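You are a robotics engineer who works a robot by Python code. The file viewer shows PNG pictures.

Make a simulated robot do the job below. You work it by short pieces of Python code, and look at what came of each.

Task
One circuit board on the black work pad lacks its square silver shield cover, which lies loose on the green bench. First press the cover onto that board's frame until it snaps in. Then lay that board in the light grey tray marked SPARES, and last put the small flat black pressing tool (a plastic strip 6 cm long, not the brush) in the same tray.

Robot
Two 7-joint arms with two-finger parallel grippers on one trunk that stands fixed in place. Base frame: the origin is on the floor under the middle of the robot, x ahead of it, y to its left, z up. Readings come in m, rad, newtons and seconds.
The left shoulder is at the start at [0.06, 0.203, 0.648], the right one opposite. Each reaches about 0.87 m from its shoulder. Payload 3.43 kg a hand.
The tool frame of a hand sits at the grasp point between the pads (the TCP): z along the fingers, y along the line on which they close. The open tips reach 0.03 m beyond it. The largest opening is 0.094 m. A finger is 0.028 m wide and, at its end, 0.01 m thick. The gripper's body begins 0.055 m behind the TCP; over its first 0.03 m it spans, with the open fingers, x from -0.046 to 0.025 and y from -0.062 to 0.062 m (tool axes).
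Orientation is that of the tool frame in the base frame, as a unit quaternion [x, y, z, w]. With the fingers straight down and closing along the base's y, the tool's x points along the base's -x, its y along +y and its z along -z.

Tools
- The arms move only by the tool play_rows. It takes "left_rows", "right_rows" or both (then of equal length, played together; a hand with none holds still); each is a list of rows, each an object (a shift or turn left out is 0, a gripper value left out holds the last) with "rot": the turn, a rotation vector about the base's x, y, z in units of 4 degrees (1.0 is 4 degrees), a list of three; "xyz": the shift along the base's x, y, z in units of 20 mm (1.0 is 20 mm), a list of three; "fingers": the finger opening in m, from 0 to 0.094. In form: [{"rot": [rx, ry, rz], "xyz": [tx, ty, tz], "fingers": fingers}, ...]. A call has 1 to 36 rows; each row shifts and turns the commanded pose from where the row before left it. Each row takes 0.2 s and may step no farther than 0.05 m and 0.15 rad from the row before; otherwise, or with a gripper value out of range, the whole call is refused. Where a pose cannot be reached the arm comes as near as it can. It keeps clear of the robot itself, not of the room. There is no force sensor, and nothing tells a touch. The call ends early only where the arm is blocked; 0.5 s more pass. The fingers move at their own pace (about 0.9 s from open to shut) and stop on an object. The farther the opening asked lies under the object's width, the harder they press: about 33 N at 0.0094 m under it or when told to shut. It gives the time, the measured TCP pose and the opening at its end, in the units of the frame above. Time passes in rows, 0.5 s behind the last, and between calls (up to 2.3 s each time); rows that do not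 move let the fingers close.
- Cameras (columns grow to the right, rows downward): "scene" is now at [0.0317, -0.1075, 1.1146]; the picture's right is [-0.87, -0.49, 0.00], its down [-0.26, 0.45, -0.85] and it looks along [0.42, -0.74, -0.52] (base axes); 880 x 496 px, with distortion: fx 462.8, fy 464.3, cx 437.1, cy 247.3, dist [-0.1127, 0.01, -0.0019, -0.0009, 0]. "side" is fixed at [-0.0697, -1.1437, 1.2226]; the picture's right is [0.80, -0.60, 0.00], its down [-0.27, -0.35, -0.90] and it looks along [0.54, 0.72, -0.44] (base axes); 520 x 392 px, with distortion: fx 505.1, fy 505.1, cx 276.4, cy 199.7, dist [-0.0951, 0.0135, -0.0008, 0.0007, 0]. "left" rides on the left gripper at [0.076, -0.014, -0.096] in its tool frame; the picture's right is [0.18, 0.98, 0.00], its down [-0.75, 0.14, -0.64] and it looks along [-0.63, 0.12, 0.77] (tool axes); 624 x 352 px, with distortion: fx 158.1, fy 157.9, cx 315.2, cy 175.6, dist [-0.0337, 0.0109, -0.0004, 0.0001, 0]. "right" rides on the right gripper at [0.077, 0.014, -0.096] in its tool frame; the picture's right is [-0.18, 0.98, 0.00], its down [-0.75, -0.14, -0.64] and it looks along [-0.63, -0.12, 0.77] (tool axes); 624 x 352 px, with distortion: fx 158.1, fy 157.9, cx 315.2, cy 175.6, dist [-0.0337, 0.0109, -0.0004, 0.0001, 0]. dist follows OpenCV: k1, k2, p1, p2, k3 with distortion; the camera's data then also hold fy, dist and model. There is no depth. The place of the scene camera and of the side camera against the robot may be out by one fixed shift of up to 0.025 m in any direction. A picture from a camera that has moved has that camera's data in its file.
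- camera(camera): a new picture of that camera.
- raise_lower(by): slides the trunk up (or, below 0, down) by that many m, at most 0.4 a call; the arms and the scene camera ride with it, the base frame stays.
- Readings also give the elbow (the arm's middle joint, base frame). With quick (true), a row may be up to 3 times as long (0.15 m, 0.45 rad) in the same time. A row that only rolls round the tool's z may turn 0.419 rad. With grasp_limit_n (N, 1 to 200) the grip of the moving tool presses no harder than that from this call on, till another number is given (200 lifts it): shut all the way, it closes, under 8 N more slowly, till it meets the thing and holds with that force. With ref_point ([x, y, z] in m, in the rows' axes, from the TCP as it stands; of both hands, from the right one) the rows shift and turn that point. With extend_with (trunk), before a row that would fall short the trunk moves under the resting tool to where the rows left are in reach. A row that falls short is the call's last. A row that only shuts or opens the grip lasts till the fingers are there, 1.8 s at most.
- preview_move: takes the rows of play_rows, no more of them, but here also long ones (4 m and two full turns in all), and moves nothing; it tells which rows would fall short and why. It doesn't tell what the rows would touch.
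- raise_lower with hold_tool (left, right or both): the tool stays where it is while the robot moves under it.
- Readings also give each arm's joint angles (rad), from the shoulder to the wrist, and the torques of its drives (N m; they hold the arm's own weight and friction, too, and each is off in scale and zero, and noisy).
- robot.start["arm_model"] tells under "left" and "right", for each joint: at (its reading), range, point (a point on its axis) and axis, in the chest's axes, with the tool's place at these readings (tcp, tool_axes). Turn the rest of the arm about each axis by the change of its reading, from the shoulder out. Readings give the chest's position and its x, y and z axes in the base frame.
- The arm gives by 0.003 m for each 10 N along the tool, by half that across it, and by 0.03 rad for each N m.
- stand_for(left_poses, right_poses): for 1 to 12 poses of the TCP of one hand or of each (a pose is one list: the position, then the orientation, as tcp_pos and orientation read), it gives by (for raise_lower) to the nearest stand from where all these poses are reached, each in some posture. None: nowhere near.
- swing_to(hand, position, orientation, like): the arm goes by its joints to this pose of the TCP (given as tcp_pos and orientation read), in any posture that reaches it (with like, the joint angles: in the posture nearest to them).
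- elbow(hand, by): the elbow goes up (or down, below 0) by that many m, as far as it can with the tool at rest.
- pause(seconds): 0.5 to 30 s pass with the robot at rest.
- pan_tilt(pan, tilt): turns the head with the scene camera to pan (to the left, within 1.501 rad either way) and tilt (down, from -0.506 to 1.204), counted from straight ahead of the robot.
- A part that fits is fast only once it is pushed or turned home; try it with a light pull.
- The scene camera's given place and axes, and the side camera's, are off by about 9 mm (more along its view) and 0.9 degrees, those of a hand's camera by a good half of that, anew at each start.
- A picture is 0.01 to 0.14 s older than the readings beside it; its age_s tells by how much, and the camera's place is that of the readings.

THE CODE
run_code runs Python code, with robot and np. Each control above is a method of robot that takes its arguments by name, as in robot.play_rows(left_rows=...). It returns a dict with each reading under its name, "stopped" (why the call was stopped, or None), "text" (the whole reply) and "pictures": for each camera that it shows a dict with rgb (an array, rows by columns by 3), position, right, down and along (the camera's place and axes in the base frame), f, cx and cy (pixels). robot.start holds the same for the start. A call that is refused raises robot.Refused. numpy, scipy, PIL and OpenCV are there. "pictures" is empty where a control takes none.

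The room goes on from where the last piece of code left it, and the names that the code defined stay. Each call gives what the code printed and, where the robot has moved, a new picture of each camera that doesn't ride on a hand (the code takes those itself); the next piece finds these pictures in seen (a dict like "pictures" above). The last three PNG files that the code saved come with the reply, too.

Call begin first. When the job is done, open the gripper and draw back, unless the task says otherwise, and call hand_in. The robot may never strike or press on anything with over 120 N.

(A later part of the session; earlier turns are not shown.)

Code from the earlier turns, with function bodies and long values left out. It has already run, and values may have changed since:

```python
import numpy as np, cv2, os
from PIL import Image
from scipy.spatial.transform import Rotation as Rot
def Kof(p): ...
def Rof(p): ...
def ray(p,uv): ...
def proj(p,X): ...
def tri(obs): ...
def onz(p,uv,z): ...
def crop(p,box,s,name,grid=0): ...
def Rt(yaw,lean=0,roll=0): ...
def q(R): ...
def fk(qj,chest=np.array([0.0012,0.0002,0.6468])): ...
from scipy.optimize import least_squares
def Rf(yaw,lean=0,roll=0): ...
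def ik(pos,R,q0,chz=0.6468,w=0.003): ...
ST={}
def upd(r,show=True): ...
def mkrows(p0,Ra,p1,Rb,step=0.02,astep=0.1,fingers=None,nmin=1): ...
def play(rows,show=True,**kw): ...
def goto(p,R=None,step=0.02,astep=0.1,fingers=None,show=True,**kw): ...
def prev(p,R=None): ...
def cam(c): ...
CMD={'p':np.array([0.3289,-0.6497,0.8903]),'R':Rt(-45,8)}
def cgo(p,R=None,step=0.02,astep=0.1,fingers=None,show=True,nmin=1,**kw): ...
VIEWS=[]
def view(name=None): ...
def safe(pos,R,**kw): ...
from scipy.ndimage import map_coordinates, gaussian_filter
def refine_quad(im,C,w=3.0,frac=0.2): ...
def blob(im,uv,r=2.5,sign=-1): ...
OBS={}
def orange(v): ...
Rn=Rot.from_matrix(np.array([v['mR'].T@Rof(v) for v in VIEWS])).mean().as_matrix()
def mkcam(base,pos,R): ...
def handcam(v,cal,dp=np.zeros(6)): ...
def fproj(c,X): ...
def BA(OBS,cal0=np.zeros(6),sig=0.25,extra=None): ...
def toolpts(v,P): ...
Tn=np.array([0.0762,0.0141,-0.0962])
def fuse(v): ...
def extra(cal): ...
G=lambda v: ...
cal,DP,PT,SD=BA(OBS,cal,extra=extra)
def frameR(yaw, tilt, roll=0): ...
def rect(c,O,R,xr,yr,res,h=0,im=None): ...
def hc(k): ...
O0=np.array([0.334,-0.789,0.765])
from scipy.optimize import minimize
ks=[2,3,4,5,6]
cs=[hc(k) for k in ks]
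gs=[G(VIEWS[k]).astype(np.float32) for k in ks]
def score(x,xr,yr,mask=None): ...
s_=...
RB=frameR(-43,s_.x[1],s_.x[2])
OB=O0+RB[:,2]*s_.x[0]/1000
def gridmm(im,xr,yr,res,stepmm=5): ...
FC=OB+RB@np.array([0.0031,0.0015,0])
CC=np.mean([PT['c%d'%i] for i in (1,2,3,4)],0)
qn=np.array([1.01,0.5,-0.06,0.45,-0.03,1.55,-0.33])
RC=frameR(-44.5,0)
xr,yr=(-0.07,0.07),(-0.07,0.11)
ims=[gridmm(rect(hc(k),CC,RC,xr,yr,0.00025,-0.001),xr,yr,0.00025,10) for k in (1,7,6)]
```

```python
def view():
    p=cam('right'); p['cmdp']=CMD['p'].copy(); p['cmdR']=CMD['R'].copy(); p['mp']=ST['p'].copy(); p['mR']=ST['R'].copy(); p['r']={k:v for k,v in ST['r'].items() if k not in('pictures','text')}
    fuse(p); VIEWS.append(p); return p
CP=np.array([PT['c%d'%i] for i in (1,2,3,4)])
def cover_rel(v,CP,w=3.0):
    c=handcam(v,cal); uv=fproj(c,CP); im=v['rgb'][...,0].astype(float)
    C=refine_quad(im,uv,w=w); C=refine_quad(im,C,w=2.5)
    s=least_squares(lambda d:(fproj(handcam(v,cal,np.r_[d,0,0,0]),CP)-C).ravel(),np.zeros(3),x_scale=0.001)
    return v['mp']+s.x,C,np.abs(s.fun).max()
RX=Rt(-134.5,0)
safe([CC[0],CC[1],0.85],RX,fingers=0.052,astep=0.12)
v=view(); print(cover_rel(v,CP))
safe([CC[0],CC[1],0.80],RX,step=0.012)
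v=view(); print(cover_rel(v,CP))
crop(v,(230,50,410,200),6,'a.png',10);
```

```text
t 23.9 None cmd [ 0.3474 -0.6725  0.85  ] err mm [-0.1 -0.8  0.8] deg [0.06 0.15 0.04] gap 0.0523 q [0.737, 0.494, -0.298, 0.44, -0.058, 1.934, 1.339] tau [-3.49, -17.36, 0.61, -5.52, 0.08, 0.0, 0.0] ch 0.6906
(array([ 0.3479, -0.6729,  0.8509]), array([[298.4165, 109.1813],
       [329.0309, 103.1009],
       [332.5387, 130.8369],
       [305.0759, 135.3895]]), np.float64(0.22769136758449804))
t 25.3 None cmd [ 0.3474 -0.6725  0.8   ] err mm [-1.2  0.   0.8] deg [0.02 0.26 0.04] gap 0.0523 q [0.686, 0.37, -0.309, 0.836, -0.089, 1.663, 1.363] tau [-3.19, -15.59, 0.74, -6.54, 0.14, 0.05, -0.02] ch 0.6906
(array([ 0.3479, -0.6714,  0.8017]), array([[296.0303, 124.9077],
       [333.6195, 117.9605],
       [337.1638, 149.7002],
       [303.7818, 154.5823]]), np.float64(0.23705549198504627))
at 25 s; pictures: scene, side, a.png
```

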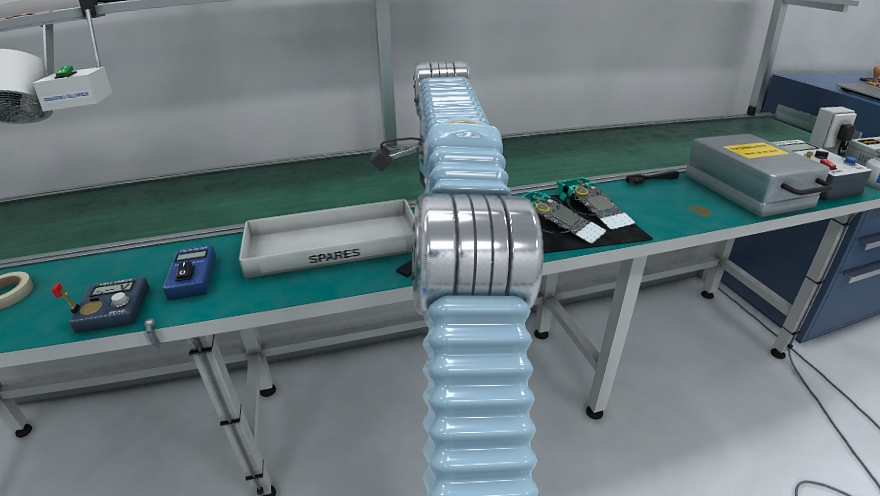

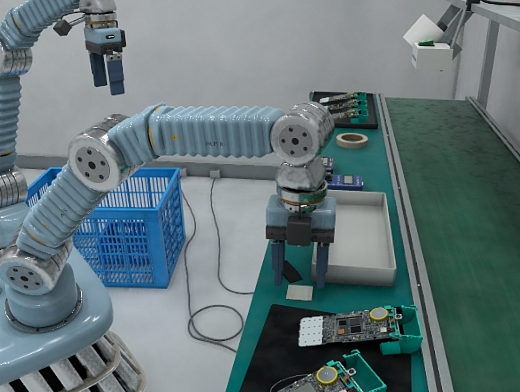

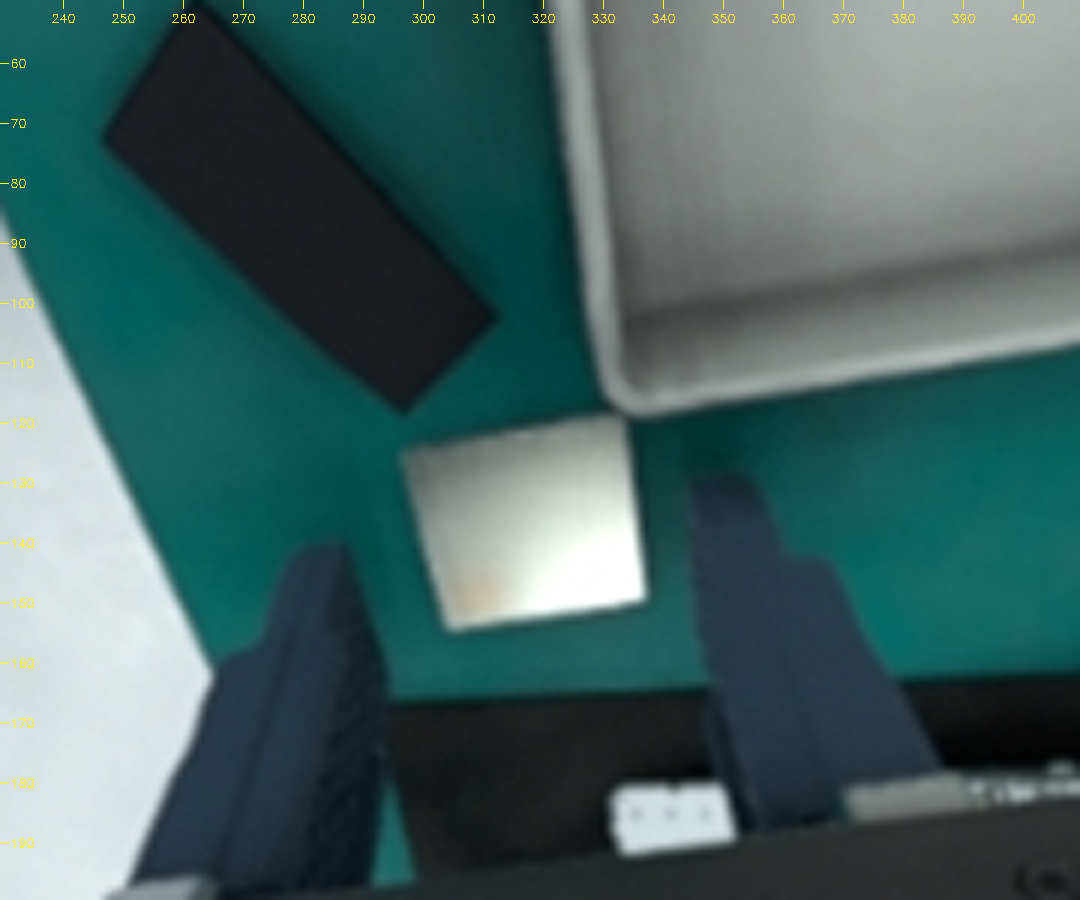

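```python
def jac_force(r,r0):
    qj=np.array(r['right_joint angles']); p,_,_=fk(qj); J=np.zeros((3,7))
    for i in range(7):
        d=qj.copy();d[i]+=1e-5;J[:,i]=(fk(d)[0]-p)/1e-5
    dt=np.array(r['right_joint torques'])-np.array(r0['right_joint torques'])
    return -np.linalg.lstsq(J.T,dt,rcond=0.1)[0]
r0=cgo([CC[0],CC[1]-0.0005,0.785],step=0.008)
v=view(); print(cover_rel(v,CP)[0::2])
for z in np.arange(0.783,0.7715,-0.001):
    r=cgo([CC[0],CC[1]-0.0005,z],show=False); v=view(); e=cover_rel(v,CP)
    F=jac_force(r,r0)
    print(round(z,4),'meas',v['mp'],'vis',e[0],round(e[2],2),'F',F.round(1),r['right_joint torques'],r['stopped'])
    if F[2]>5: break
crop(v,(260,90,380,190),9,'a.png',10);
```

```text
t 26.2 None cmd [ 0.3474 -0.673   0.785 ] err mm [0.5 1.5 1.3] deg [0.02 0.26 0.04] gap 0.0523 q [0.681, 0.36, -0.311, 0.904, -0.093, 1.606, 1.37] tau [-3.6, -15.61, 0.94, -6.27, 0.08, -0.09, 0.08] ch 0.6906
(array([ 0.3491, -0.6716,  0.7868]), np.float64(0.1836721850508667))
0.783 meas [ 0.3483 -0.6725  0.784 ] vis [ 0.3495 -0.6719  0.7849] 0.21 F [0.4 0.4 0.4] [-3.14, -15.49, 0.84, -6.18, 0.11, -0.11, -0.01] None
0.782 meas [ 0.3479 -0.673   0.7828] vis [ 0.3488 -0.6727  0.7833] 0.2 F [ 0.6 -0.4 -0.6] [-3.44, -16.09, 0.93, -6.27, 0.05, -0.06, 0.04] None
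0.781 meas [ 0.3492 -0.6732  0.7818] vis [ 0.3505 -0.6721  0.7826] 0.12 F [0.1 0.6 0.1] [-3.2, -15.5, 0.9, -6.55, 0.15, 0.03, 0.02] None
0.78 meas [ 0.3488 -0.672   0.7813] vis [ 0.3498 -0.6722  0.7827] 0.19 F [ 0.4 -1.  -0.9] [-3.97, -16.24, 0.93, -6.13, -0.02, -0.12, 0.08] None
0.779 meas [ 0.3481 -0.6721  0.7809] vis [ 0.3495 -0.6716  0.7817] 0.23 F [ 1.1 -0.  -0.4] [-3.1, -16.15, 0.65, -6.2, 0.04, -0.11, 0.03] None
0.778 meas [ 0.348  -0.6722  0.7808] vis [ 0.349  -0.6719  0.781 ] 0.17 F [ 0.  -1.   1.4] [-3.95, -14.93, 0.86, -5.55, 0.07, -0.04, 0.07] None
0.777 meas [ 0.348  -0.6722  0.7807] vis [ 0.3489 -0.6719  0.7809] 0.16 F [ 0.2 -1.   3.9] [-3.41, -13.7, 0.99, -4.78, 0.21, 0.0, 0.06] None
0.776 meas [ 0.348  -0.6723  0.7803] vis [ 0.3491 -0.672   0.781 ] 0.21 F [-2.   3.1  8.7] [-2.64, -10.77, 0.71, -4.42, 0.26, -0.56, -0.01] None
at 30 s; pictures: scene, side, a.png
```

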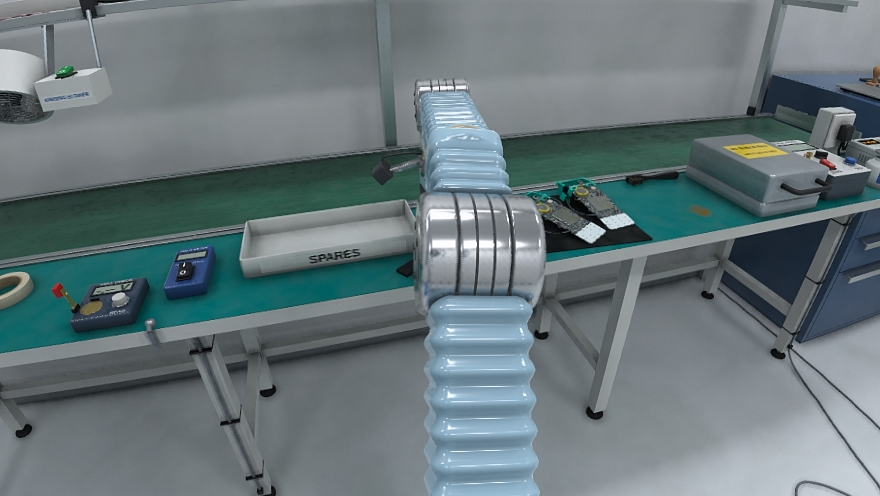

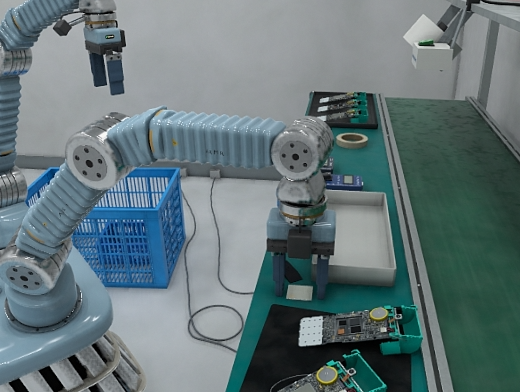

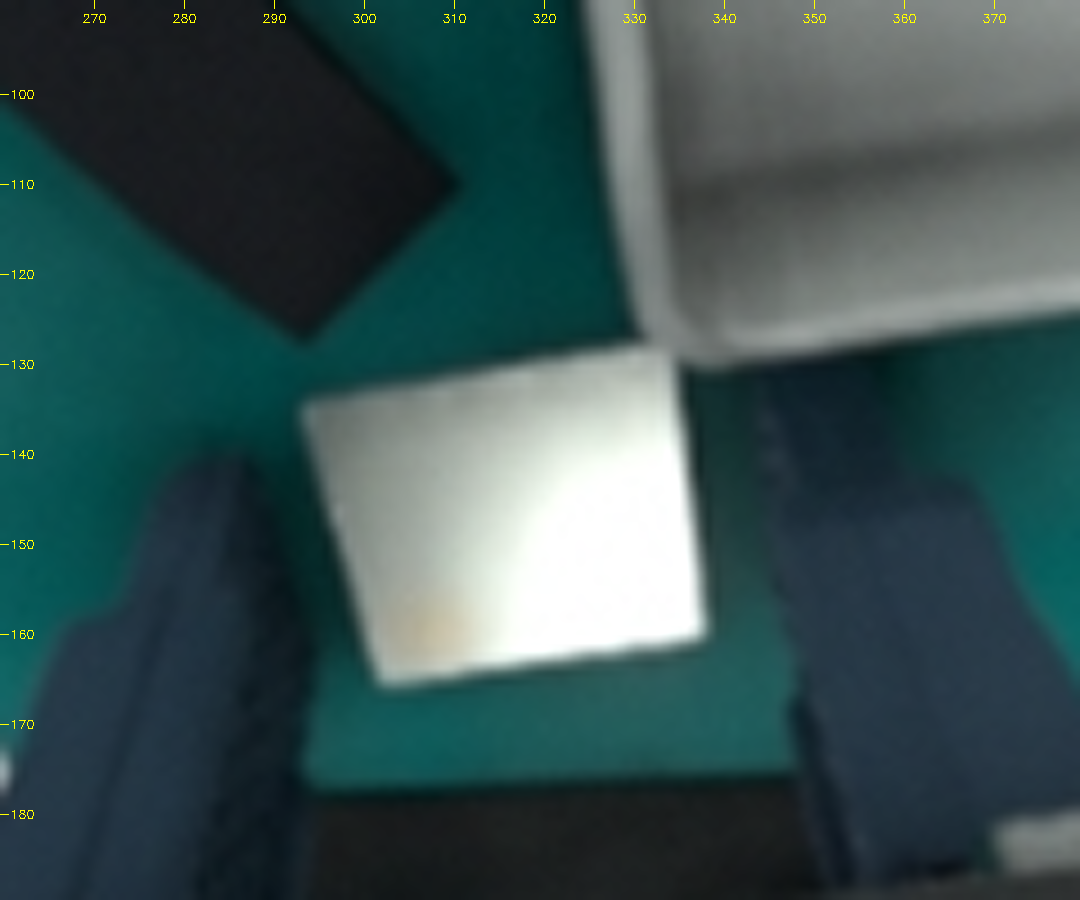

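```python
r=cgo([CC[0]-0.001,CC[1]+0.0002,0.7788]); v=view(); print(v['mp'],cover_rel(v,CP)[0],jac_force(r,r0))
r=play([{'fingers':0.042}],grasp_limit_n=10)
r=play([{'fingers':0.025},{},{}],grasp_limit_n=10)
v=view(); print(v['mp'],cover_rel(v,CP)[0],jac_force(r,r0))
crop(v,(260,90,380,190),9,'a.png',10);
```

```text
t 30.9 None cmd [ 0.3464 -0.6723  0.7788] err mm [1.4 0.7 1.7] deg [0.11 0.04 0.3 ] gap 0.0519 q [0.682, 0.356, -0.312, 0.927, -0.091, 1.585, 1.368] tau [-2.79, -14.18, 0.3, -5.96, -0.19, -0.27, 0.02] ch 0.6916
[ 0.3479 -0.6723  0.7803] [ 0.349 -0.672  0.781] [-0.0027  2.2625  2.6716]
t 31.5 stop None p [ 0.3469 -0.6725  0.7792] z [ 0.0018  0.0008 -1.    ] y [ 0.7169 -0.6972  0.0008] gap 0.043 
   q [0.682, 0.353, -0.312, 0.932, -0.091, 1.581, 1.367] tau [-2.11, -14.27, 0.31, -5.92, -0.21, -0.04, 0.03] chz 0.6917
t 32.7 stop None p [ 0.3466 -0.6727  0.7792] z [ 0.0008 -0.0018 -1.    ] y [ 0.7169 -0.6972  0.0018] gap 0.0374 
   q [0.682, 0.353, -0.312, 0.932, -0.091, 1.581, 1.367] tau [-3.35, -14.32, 0.94, -5.48, 0.13, 0.03, 0.04] chz 0.6918
[ 0.3472 -0.6729  0.7795] [ 0.3489 -0.6708  0.7828] [ 0.0839 -0.2875  2.5286]
at 33 s; pictures: scene, side, a.png
```

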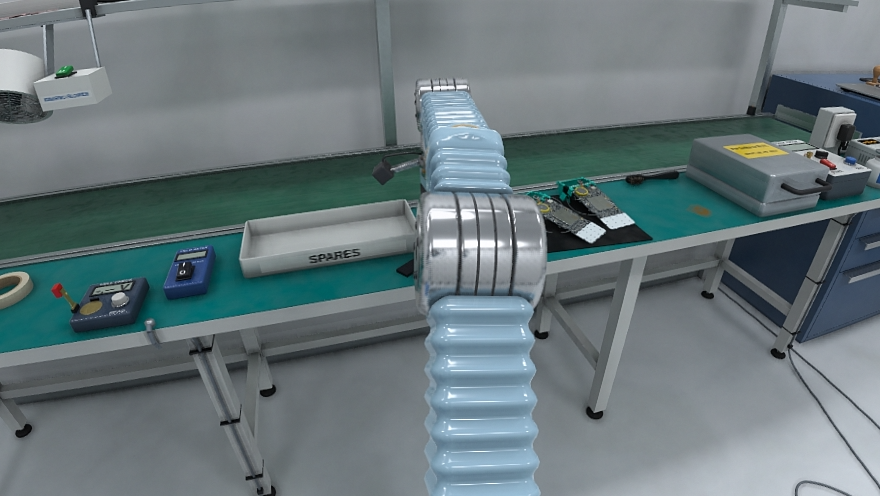

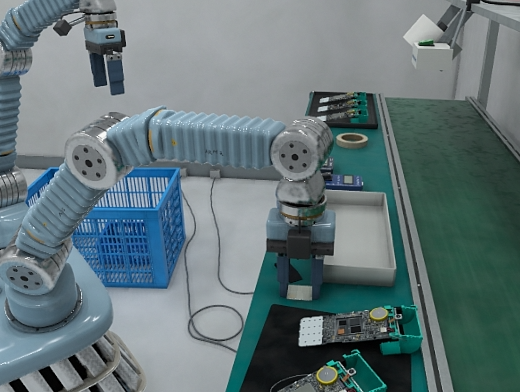

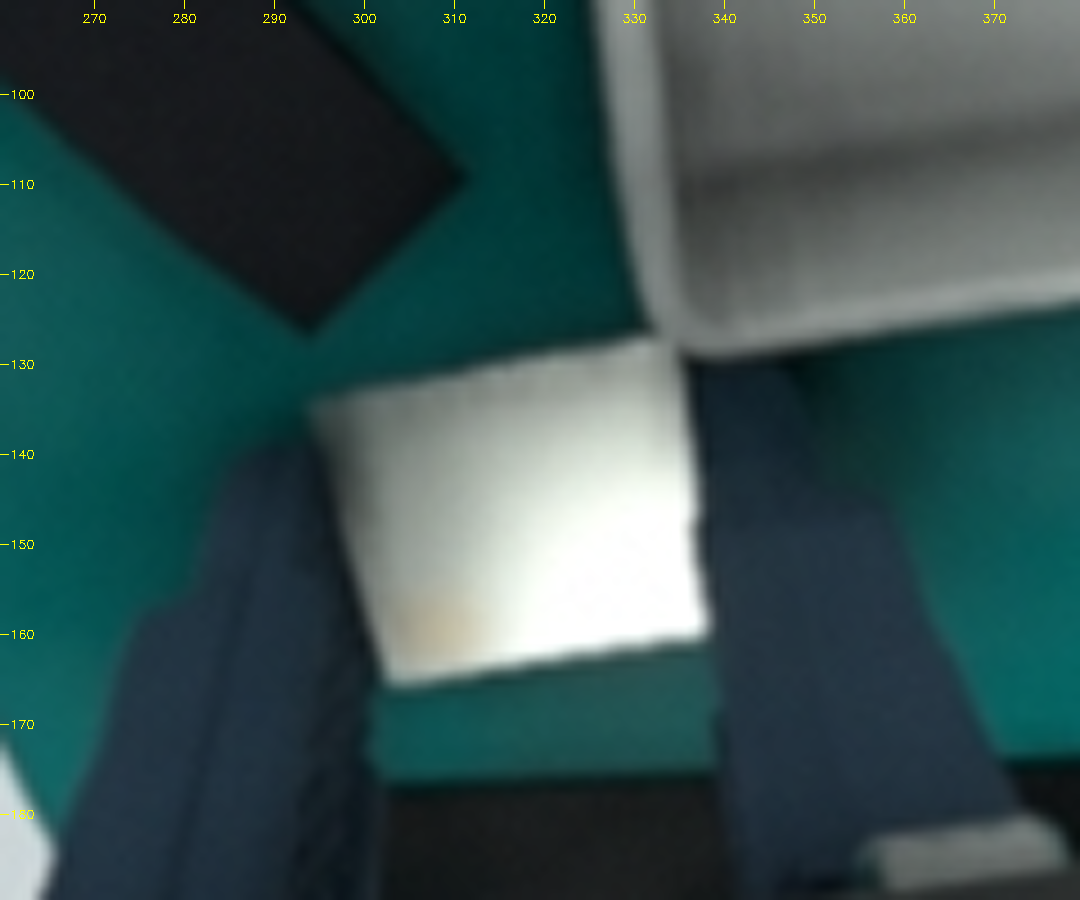

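```python
VG=v
r=cgo(CMD['p']+[0,0,0.005],nmin=3); v=view()
a=crop(v,(260,90,380,190),6,None,10)
r=cgo(CMD['p']+[0,0,0.012],nmin=3); v=view()
b=crop(v,(260,90,380,190),6,None,10)
Image.fromarray(np.hstack([a,b])).save('a.png')
crop(cam('side'),(250,240,350,320),10,'b.png',10);
```

```text
t 33.7 None cmd [ 0.3464 -0.6723  0.7838] err mm [ 0.3 -0.8  1.7] deg [ 0.15 -0.06  0.3 ] gap 0.0374 q [0.684, 0.354, -0.312, 0.911, -0.089, 1.6, 1.363] tau [-3.54, -15.35, 0.89, -6.72, 0.08, 0.04, 0.05] ch 0.6917
t 34.7 None cmd [ 0.3464 -0.6723  0.7958] err mm [-0.6 -0.1  1.4] deg [ 0.15 -0.06  0.3 ] gap 0.0374 q [0.684, 0.363, -0.314, 0.859, -0.086, 1.646, 1.36] tau [-3.15, -15.43, 0.73, -6.52, 0.11, 0.0, 0.02] ch 0.6917
at 35 s; pictures: scene, side, a.png, b.png
```

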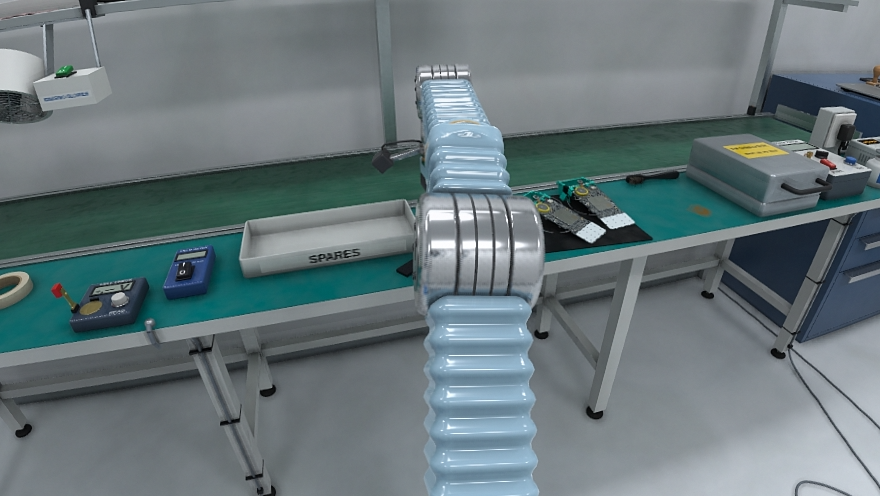

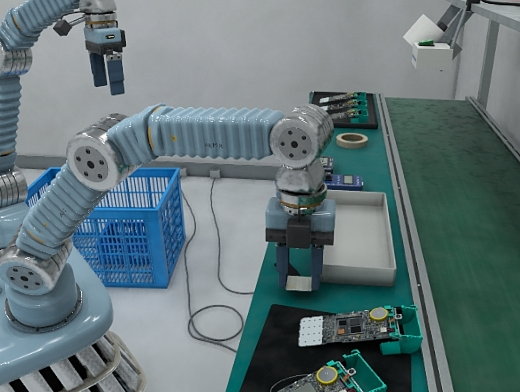

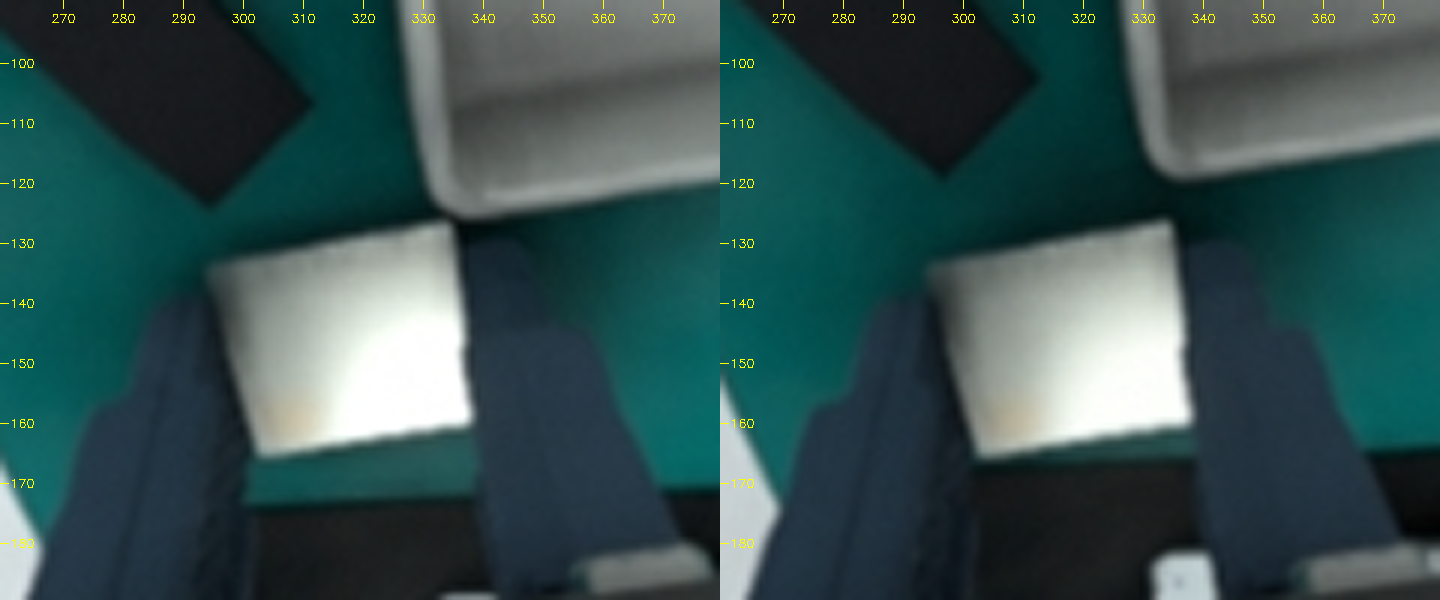

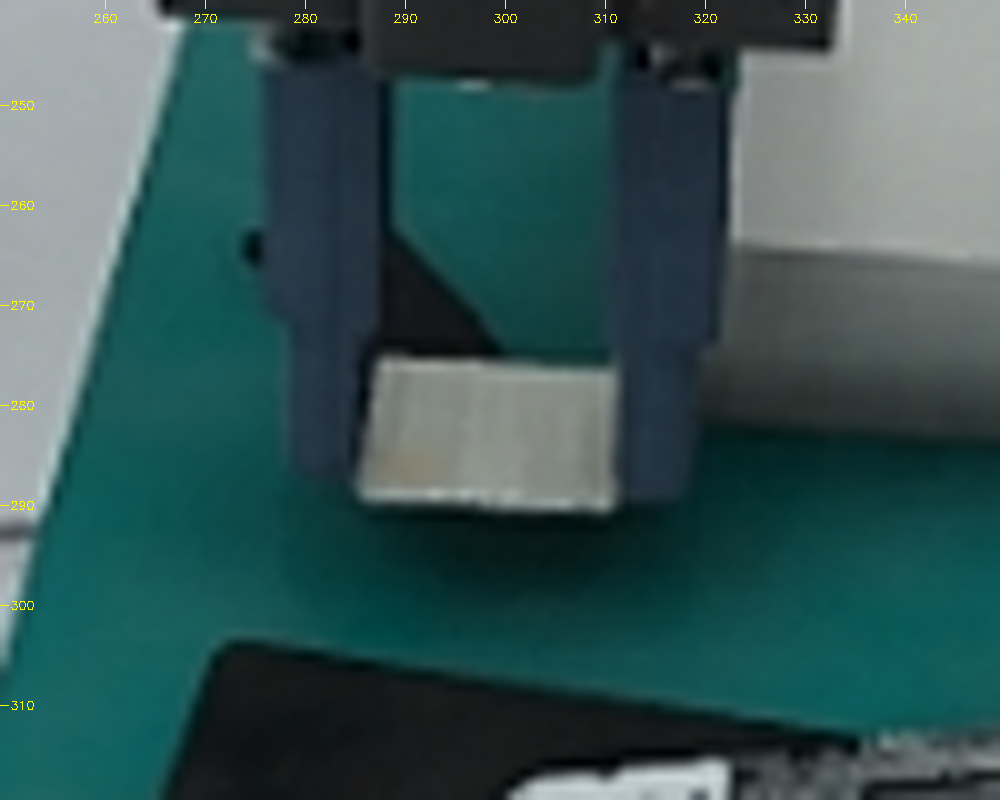

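```python
p=CMD['p']+RC@np.array([-0.029,0,0.005])
cgo(p,step=0.01)
p=p+RC@np.array([0,0.145,0])
cgo(p,step=0.015)
r0=cgo([p[0],p[1],0.786],step=0.006)
for z in np.arange(0.783,0.7745,-0.001):
    r=cgo([p[0],p[1],z],show=False); v=view()
    F=jac_force(r,r0)
    print(round(z,4),'meas',v['mp'],'F',F.round(1),r['right_finger_gap'],r['stopped'])
    if F[2]>2.5: break
crop(v,(230,50,410,200),6,'a.png',10);
```

```text
t 35.7 None cmd [ 0.3258 -0.652   0.8008] err mm [-1.9  0.7  1.2] deg [ 0.04 -0.11  0.3 ] gap 0.0374 q [0.644, 0.241, -0.318, 1.049, -0.127, 1.576, 1.381] tau [-3.27, -13.84, 1.17, -6.72, 0.08, 0.04, 0.05] ch 0.6917
t 38.1 None cmd [ 0.4274 -0.5486  0.8008] err mm [-1.5  0.9  1.9] deg [ 0.15 -0.06  0.4 ] gap 0.0374 q [0.363, 0.248, -0.227, 1.148, -0.236, 1.557, 1.744] tau [-3.99, -12.66, 1.92, -6.52, 0.15, -0.06, 0.07] ch 0.6917
t 39.1 None cmd [ 0.4274 -0.5486  0.786 ] err mm [0.  0.6 1.2] deg [ 0.15 -0.06  0.3 ] gap 0.0374 q [0.368, 0.244, -0.23, 1.201, -0.232, 1.504, 1.747] tau [-4.48, -12.73, 2.11, -6.17, 0.02, -0.11, 0.08] ch 0.6917
0.783 meas [ 0.4277 -0.5473  0.7847] F [ 0.8  0.5 -0.4] 0.0374 None
0.782 meas [ 0.4286 -0.5477  0.7832] F [ 1.3  0.3 -0.9] 0.0374 None
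0.781 meas [ 0.4282 -0.5479  0.7819] F [0.2 0.7 0.2] 0.0374 None
0.78 meas [ 0.4278 -0.5481  0.7818] F [ 1.1  0.3 -0.8] 0.0374 None
0.779 meas [ 0.4272 -0.5475  0.7808] F [ 1.7  0.9 -0.9] 0.0374 None
0.778 meas [ 0.4272 -0.5476  0.7805] F [1.9 1.3 0.7] 0.0374 None
0.777 meas [ 0.427  -0.5476  0.7804] F [-0.2  0.4  4.3] 0.0374 None
at 43 s; pictures: scene, side, a.png
```

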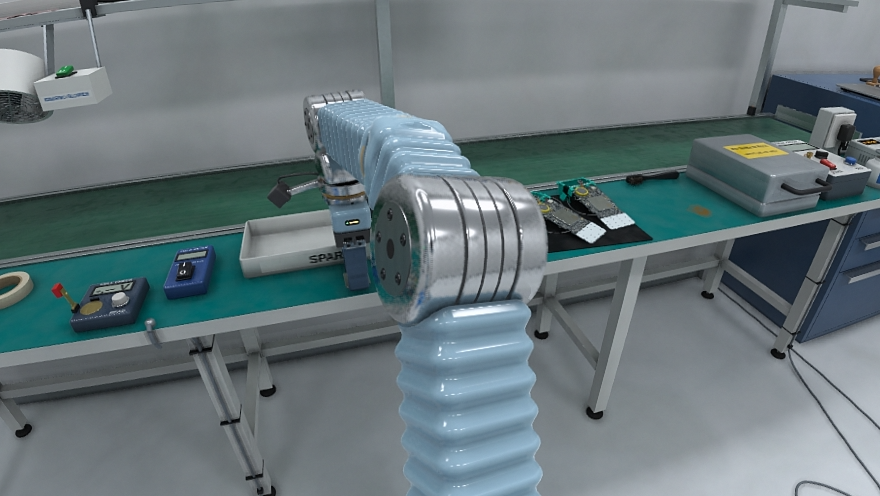

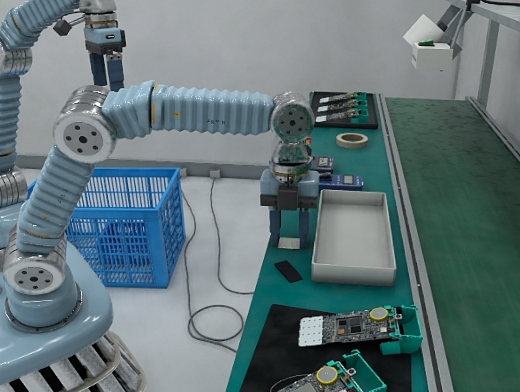

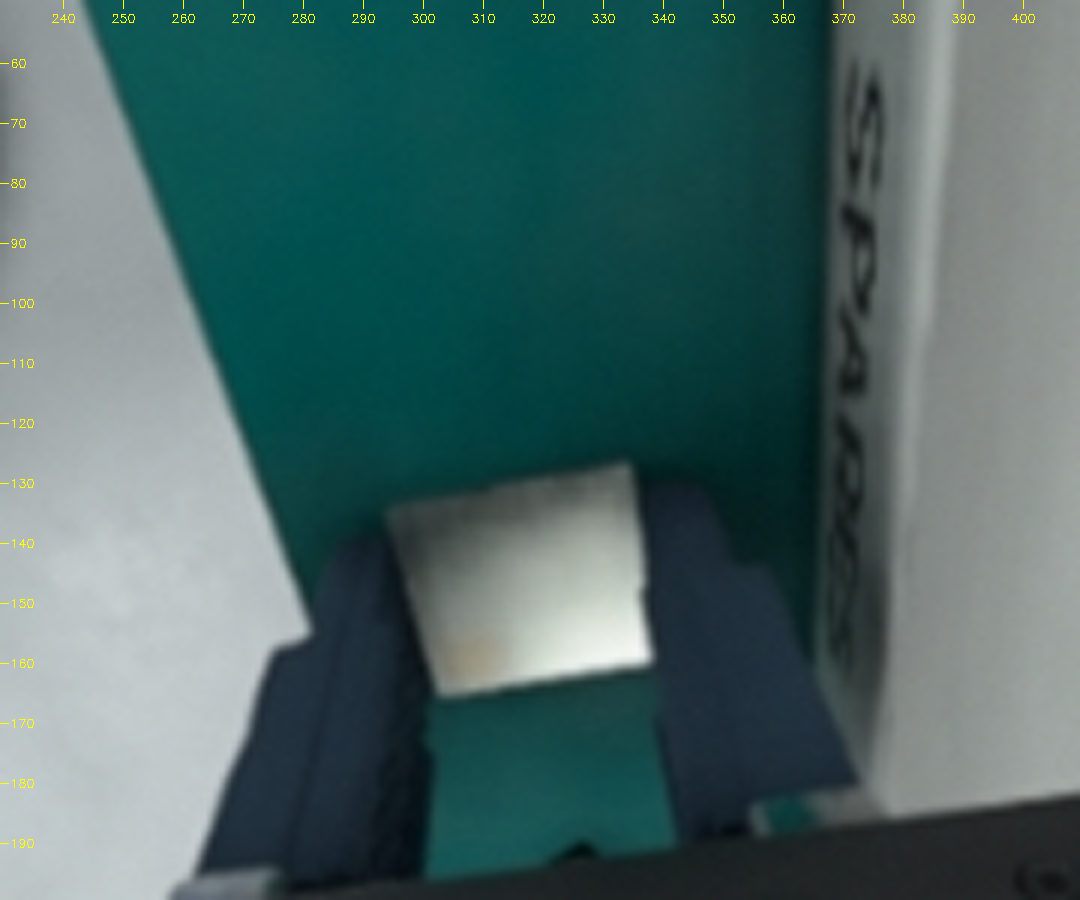

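```python
cgo([p[0],p[1],0.7785])
play([{'fingers':0.050},{}])
kA=len(VIEWS); v=view()
cgo([p[0],p[1],0.80],step=0.008); view()
cgo([p[0],p[1],0.845],step=0.02); view()
cgo([p[0],p[1],0.845],Rt(-90,0),astep=0.12); view()
cgo([p[0],p[1],0.845],Rt(-44.5,8),astep=0.12); view()
cgo([p[0],p[1],0.805],Rt(-44.5,8)); view()
kB=len(VIEWS)
ims=[crop(v,(230,50,410,200),3,None,20) for v in VIEWS[kA:]]
Image.fromarray(np.vstack([np.hstack(ims[:3]),np.hstack(ims[3:6])])).save('a.png')
```

```text
t 42.9 None cmd [ 0.4274 -0.5486  0.7785] err mm [-1.2  0.8  2. ] deg [-0.11 -0.04  0.3 ] gap 0.0374 q [0.37, 0.239, -0.234, 1.229, -0.234, 1.48, 1.747] tau [-4.01, -11.42, 1.77, -6.01, 0.06, -0.12, 0.06] ch 0.6918
t 43.7 stop None p [ 0.4263 -0.5477  0.7805] z [ 0.0008 -0.0018 -1.    ] y [ 0.7169 -0.6972  0.0018] gap 0.0504 
   q [0.37, 0.239, -0.234, 1.229, -0.234, 1.48, 1.749] tau [-3.75, -11.79, 1.85, -5.78, 0.11, -0.27, 0.02] chz 0.6918
t 44.8 None cmd [ 0.4274 -0.5486  0.8   ] err mm [-1.4  1.2  1.1] deg [0.  0.  0.3] gap 0.05 q [0.36, 0.243, -0.232, 1.162, -0.236, 1.546, 1.744] tau [-3.87, -12.62, 1.99, -6.58, 0.12, 0.03, 0.0] ch 0.6917
t 45.9 None cmd [ 0.4274 -0.5486  0.845 ] err mm [-0.9  2.8  2.9] deg [0.  0.  0.4] gap 0.05 q [0.344, 0.278, -0.23, 0.963, -0.234, 1.712, 1.726] tau [-3.67, -12.74, 1.64, -6.12, 0.08, -0.03, 0.02] ch 0.6917
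t 47.6 None cmd [ 0.4274 -0.5486  0.845 ] err mm [-0.2 -0.3  2.3] deg [0.08 0.24 0.16] gap 0.05 q [0.447, 0.276, -0.075, 0.97, -0.288, 1.712, 0.983] tau [-3.72, -14.32, 2.45, -5.79, 0.01, -0.11, 0.06] ch 0.6924
t 49.4 None cmd [ 0.4274 -0.5486  0.845 ] err mm [ 0.  -0.1  0.6] deg [-0.21  0.05  0.46] gap 0.05 q [0.482, 0.162, -0.003, 1.155, -0.344, 1.511, 0.234] tau [-3.24, -12.95, 2.45, -6.12, 0.08, -0.26, 0.02] ch 0.6924
t 50.4 None cmd [ 0.4274 -0.5486  0.805 ] err mm [ 0.2 -0.1 -0.8] deg [-0.05  0.1   0.21] gap 0.05 q [0.501, 0.15, -0.019, 1.299, -0.337, 1.377, 0.246] tau [-4.11, -13.02, 2.72, -6.44, -0.09, -0.25, 0.07] ch 0.6924
at 50 s; pictures: scene, side, a.png
```

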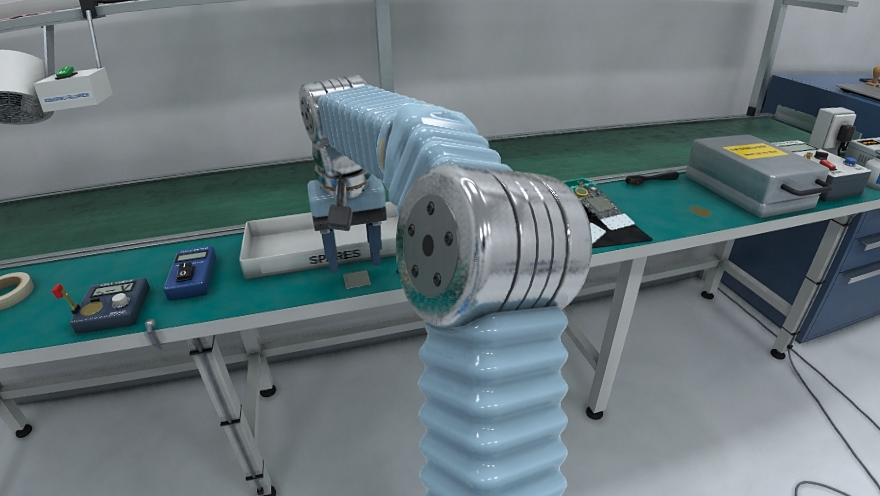

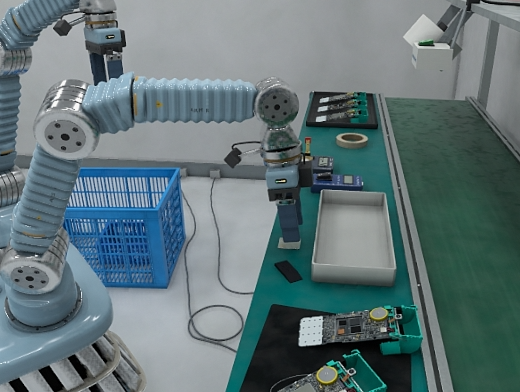

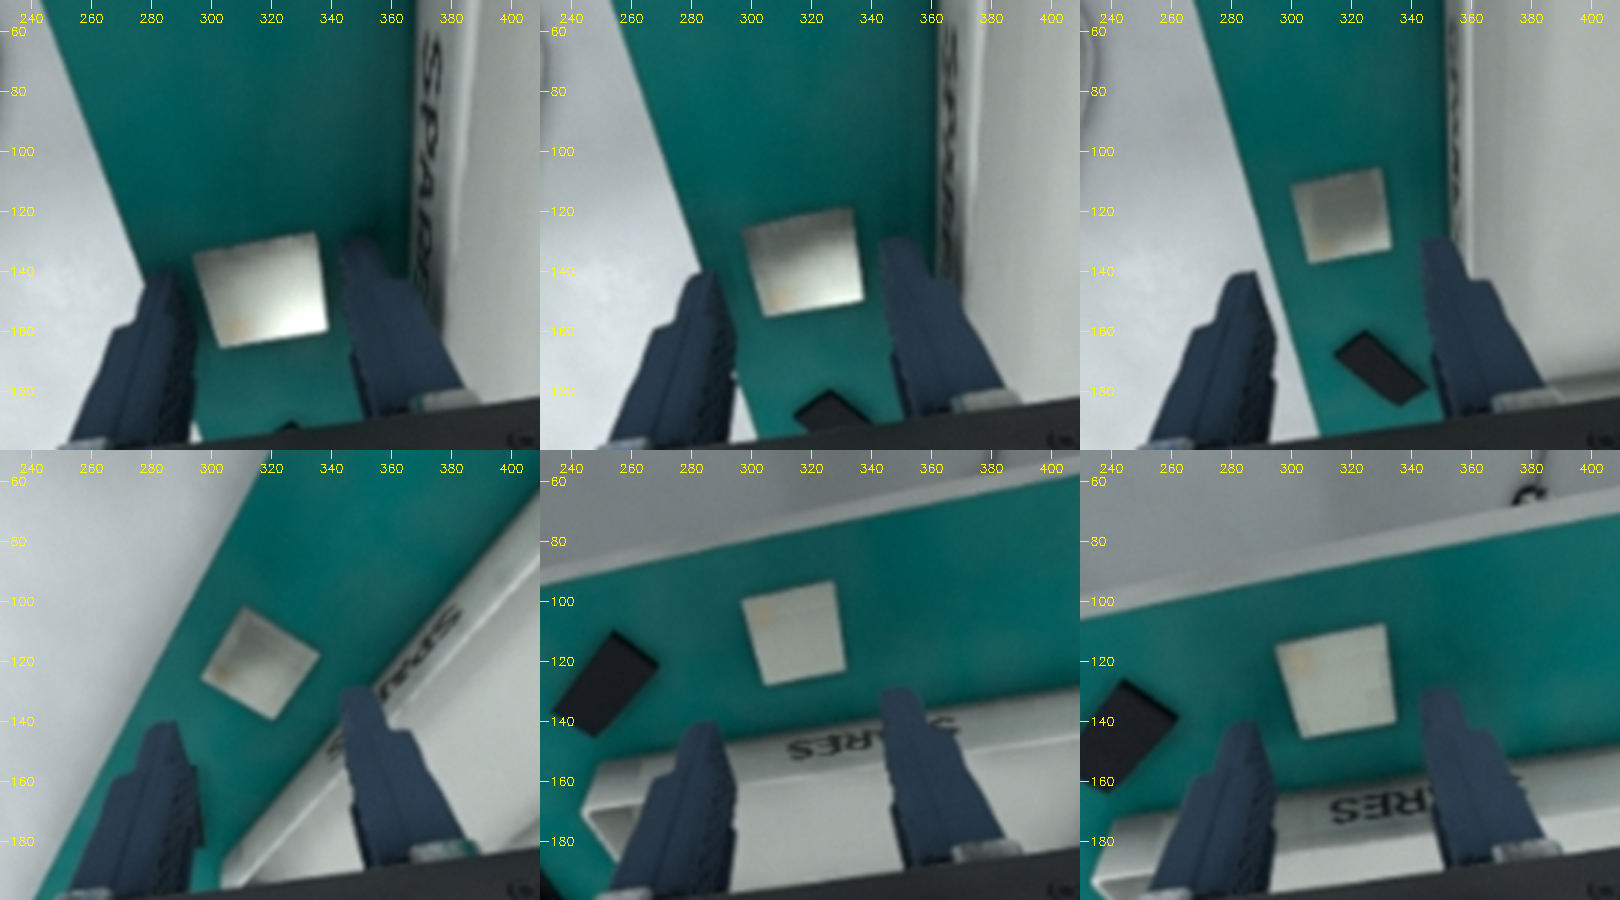

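```python
def handcam(v,cal,dp=np.zeros(6)):
    R=Rot.from_rotvec(dp[3:]).as_matrix()@v['mR']; p=v['mp']+dp[:3]
    c=mkcam(v,p+R@(Tn+cal[:3]),R@Rn@Rot.from_rotvec(cal[3:6]).as_matrix())
    if len(cal)>6: c['f']=v['f']*(1+cal[6]); c['fy']=v['fy']*(1+cal[6])
    return c
def BA2(OBS,cal0,zc={},sig=0.2,extra=None,fs=0.01):
    names=sorted({n for k,n in OBS}); names=[n for n in names if sum(1 for k,m in OBS if m==n)>=2]
    ks=sorted({k for k,n in OBS})
    X0=np.array([tri([(handcam(VIEWS[k],cal0),OBS[(k,n)]) for k in ks if (k,n) in OBS])[0] for n in names])
    idx={k:([i for i,n in enumerate(names) if (k,n) in OBS]) for k in ks}
    uv={k:np.array([OBS[(k,names[i])] for i in idx[k]]) for k in ks}
    n0=7+6*len(ks)
    def f(x):
        cal=x[:7];D=x[7:n0].reshape(-1,6);X=x[n0:].reshape(-1,3)
        res=[cal[:3]/0.006,cal[3:6]/0.007,cal[6:]/fs,(D[:,:3]/0.0005).ravel(),(D[:,3:]/0.0012).ravel()]
        for j,k in enumerate(ks):
            if idx[k]: res.append(((fproj(handcam(VIEWS[k],cal,D[j]),X[idx[k]])-uv[k])/sig).ravel())
        res.append(np.array([(X[names.index(n),2]-z)/0.001 for n,z in zc.items()]))
        if extra: res.append(extra(cal))
        return np.concatenate(res)
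    s=least_squares(f,np.r_[cal0,np.zeros(6*len(ks)),X0.ravel()],loss='soft_l1',f_scale=2.0,x_scale=0.001)
    x=s.x; sd=np.sqrt(np.diag(np.linalg.inv(s.jac.T@s.jac)))
    print('cal',(x[:3]*1000).round(2),np.degrees(x[3:6]).round(2),x[6].round(4),'sd',(sd[:3]*1000).round(2),np.degrees(sd[3:6]).round(2),sd[6].round(4),'rms px',np.sqrt(np.mean(s.fun[n0:]**2))*sig,'cost',s.cost)
    return x[:7],dict(zip(ks,x[7:n0].reshape(-1,6))),dict(zip(names,x[n0:].reshape(-1,3))),dict(zip(names,sd[n0:].reshape(-1,3)))
for k in (9,10,11):
    C=cover_rel(VIEWS[k],CP)[1]
    for i in range(4): OBS[(k,'c%d'%(i+1))]=C[i]
CP2=CP+RC@np.array([-0.029,0.145,0])+[-0.001,0,0]
for k in range(kA+1,kB):
    e=cover_rel(VIEWS[k],CP2,w=4); print(k,e[0]-VIEWS[k]['mp'],e[2])
    for i in range(4): OBS[(k,'e%d'%(i+1))]=e[1][i]
cal7=np.r_[cal,0]
zc={n+str(i):0.7514 for n in 'ce' for i in (1,2,3,4)}
_=BA2(OBS,cal7); print(_[2]['c1'],_[2]['e1'])
_=BA2(OBS,cal7,zc,fs=0.0001); print(_[2]['c1'],_[2]['e1'],extra(_[0]))
cal7,DP,PT,SD=BA2(OBS,cal7,zc); print(extra(cal7))
for n in PT:
    if n[0]!='d': print(n,PT[n],(SD[n]*1000).round(1))
for k in DP: print(k,(DP[k][:3]*1000).round(1),np.degrees(DP[k][3:]).round(2))
```

```text
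32 [0.0012 0.0007 0.0001] 0.5760033825300326
33 [ 0.001  -0.0003  0.    ] 0.6260021676475702
34 [0.0008 0.0005 0.0014] 0.8424399304200705
35 [-0.0007  0.0007  0.002 ] 0.410113914848111
36 [-0.0004 -0.      0.0017] 0.24686670943282252
cal [ 3.11 -1.82 -8.2 ] [-0.03  0.13  0.02] 0.0074 sd [0.94 0.65 1.92] [0.17 0.19 0.22] 0.0046 rms px 0.0926251691824433 cost 49.58690417904625
[ 0.3462 -0.6453  0.7455] [ 0.4253 -0.5214  0.746 ]
cal [  1.44  -2.08 -11.21] [-0.07 -0.    0.31] 0.0 sd [0.65 0.61 0.73] [0.17 0.16 0.18] 0.0001 rms px 0.09529665097617863 cost 53.71025941170853
[ 0.3461 -0.6455  0.751 ] [ 0.4252 -0.5217  0.7514] [-0.5725 -0.6857 -0.7203 -0.3233  0.4561 -1.0694  1.6464 -0.5139]
cal [  2.01  -1.76 -11.99] [-0.03 -0.07  0.33] 0.0073 sd [0.74 0.65 0.89] [0.17 0.16 0.18] 0.0046 rms px 0.0929576379962959 cost 52.418732766341954
[-0.6178 -0.6397 -0.6891 -0.282   0.3925 -0.9771  1.5839 -0.422 ]
bz [ 0.3735 -0.8045  0.7804] [0.7 0.8 0.8]
c1 [ 0.3461 -0.6456  0.7511] [0.3 0.3 0.5]
c2 [ 0.3736 -0.673   0.7514] [0.3 0.3 0.5]
c3 [ 0.3476 -0.6992  0.7513] [0.3 0.3 0.5]
c4 [ 0.3199 -0.6717  0.751 ] [0.3 0.3 0.5]
e1 [ 0.4253 -0.5217  0.7514] [0.3 0.3 0.5]
e2 [ 0.4534 -0.5483  0.7511] [0.3 0.4 0.6]
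e3 [ 0.4277 -0.5751  0.7511] [0.3 0.4 0.6]
e4 [ 0.3999 -0.5476  0.7521] [0.4 0.4 0.6]
or [ 0.3204 -0.7887  0.767 ] [0.5 0.7 0.9]
0 [-0.6 -0.  -0.4] [0.01 0.03 0.01]
1 [-0.1 -0.1  0.2] [-0.01 -0.    0.  ]
2 [-0.3  0.3  0.7] [-0.04  0.04  0.14]
3 [ 0.2 -0.5 -0.1] [-0.02 -0.01  0.01]
4 [ 0.3 -0.3  0.4] [-0.01  0.01  0.04]
5 [ 0.3  0.8 -0.9] [ 0.06 -0.04 -0.22]
6 [ 0.1 -0.3  0.1] [-0.01 -0.    0.  ]
7 [ 0.3 -0.3 -0. ] [-0.01 -0.01 -0.  ]
8 [-0.3  0.2 -0. ] [ 0.02 -0.   -0.06]
9 [-0.2  0.  -0. ] [-0.    0.01 -0.01]
10 [ 0.6  0.9 -0.2] [ 0.01 -0.01  0.01]
11 [-0.4 -0.4  0.4] [-0.    0.01  0.01]
32 [ 0.1  0.5 -0.1] [ 0.02 -0.    0.02]
33 [ 0.  -0.2 -0. ] [-0.01 -0.   -0.01]
34 [ 0.1  0.2 -0. ] [ 0.   -0.01 -0.04]
35 [-0.2  0.1 -0.1] [ 0.    0.   -0.01]
36 [ 0.1 -0.6  0.2] [-0.01  0.01  0.04]
at 50 s; pictures: none, as the robot has not moved
```

```python
cal=cal7
CP2=np.array([PT['e%d'%i] for i in (1,2,3,4)]); C2=CP2.mean(0); print(C2)
RG=Rt(-44.3,8); RC2=frameR(-44.3,0)
tip=np.array([C2[0],C2[1],0.7503])+RC2@np.array([-0.007,0,0])
pg=tip-RG@np.array([0.014,0,0.03]); print(pg)
cgo(pg+[0,0,0.018],RG,step=0.008)
r0=cgo(pg+[0,0,0.006],RG,step=0.006); v=view(); print(v['mp'],cover_rel(v,CP2)[0::2])
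for dz in np.arange(0.003,-0.0065,-0.001):
    r=cgo(pg+[0,0,dz],show=False); v=view(); e=cover_rel(v,CP2)
    F=jac_force(r,r0)
    print(round(dz,4),'meas',((v['mp']-pg)*1000).round(1),'vis',((e[0]-pg)*1000).round(1),round(e[2],2),'F',F.round(1),r['stopped'])
    if F[2]>2.5: break
crop(v,(260,90,380,190),9,'a.png',10);
```

```text
[ 0.4266 -0.5482  0.7514]
[ 0.4285 -0.55    0.782 ]
t 51.0 None cmd [ 0.4285 -0.55    0.8   ] err mm [ 0.2  0.4 -0.5] deg [-0.05  0.1   0.01] gap 0.05 q [0.503, 0.154, -0.021, 1.307, -0.335, 1.365, 0.248] tau [-3.51, -12.51, 2.5, -6.55, -0.02, -0.24, 0.05] ch 0.6924
t 51.9 None cmd [ 0.4285 -0.55    0.788 ] err mm [-0.9  0.2 -0.2] deg [-0.05  0.1   0.01] gap 0.05 q [0.506, 0.15, -0.024, 1.344, -0.335, 1.33, 0.251] tau [-3.4, -13.24, 2.54, -6.32, 0.11, -0.27, 0.0] ch 0.6924
[ 0.4271 -0.5498  0.7883] (array([ 0.429 , -0.5495,  0.79  ]), np.float64(0.39097049557155117))
0.003 meas [-0.7  0.5  4.1] vis [0.4 0.1 4. ] 0.46 F [-1.6  0.5  1. ] None
0.002 meas [0.  0.1 2.4] vis [0.8 0.4 3. ] 0.35 F [-0.8  0.1  0.9] None
0.001 meas [-0.1  0.2  2.4] vis [0.9 0.3 2.6] 0.34 F [-0.5 -0.1  0.4] None
0.0 meas [1.4 1.6 1.5] vis [1.1 0.4 1.9] 0.4 F [-0.7  0.2  0.8] None
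-0.001 meas [ 0.5 -0.   0.4] vis [1.1 0.4 1.4] 0.38 F [0.3 0.1 0.1] None
-0.002 meas [0.2 0.5 0.2] vis [ 0.5 -0.   0.3] 0.19 F [0.9 0.  1.1] None
-0.003 meas [0.3 0.5 0.2] vis [ 0.1 -0.3 -0.2] 0.3 F [-1.2  0.1  3.5] None
at 55 s; pictures: scene, side, a.png
```

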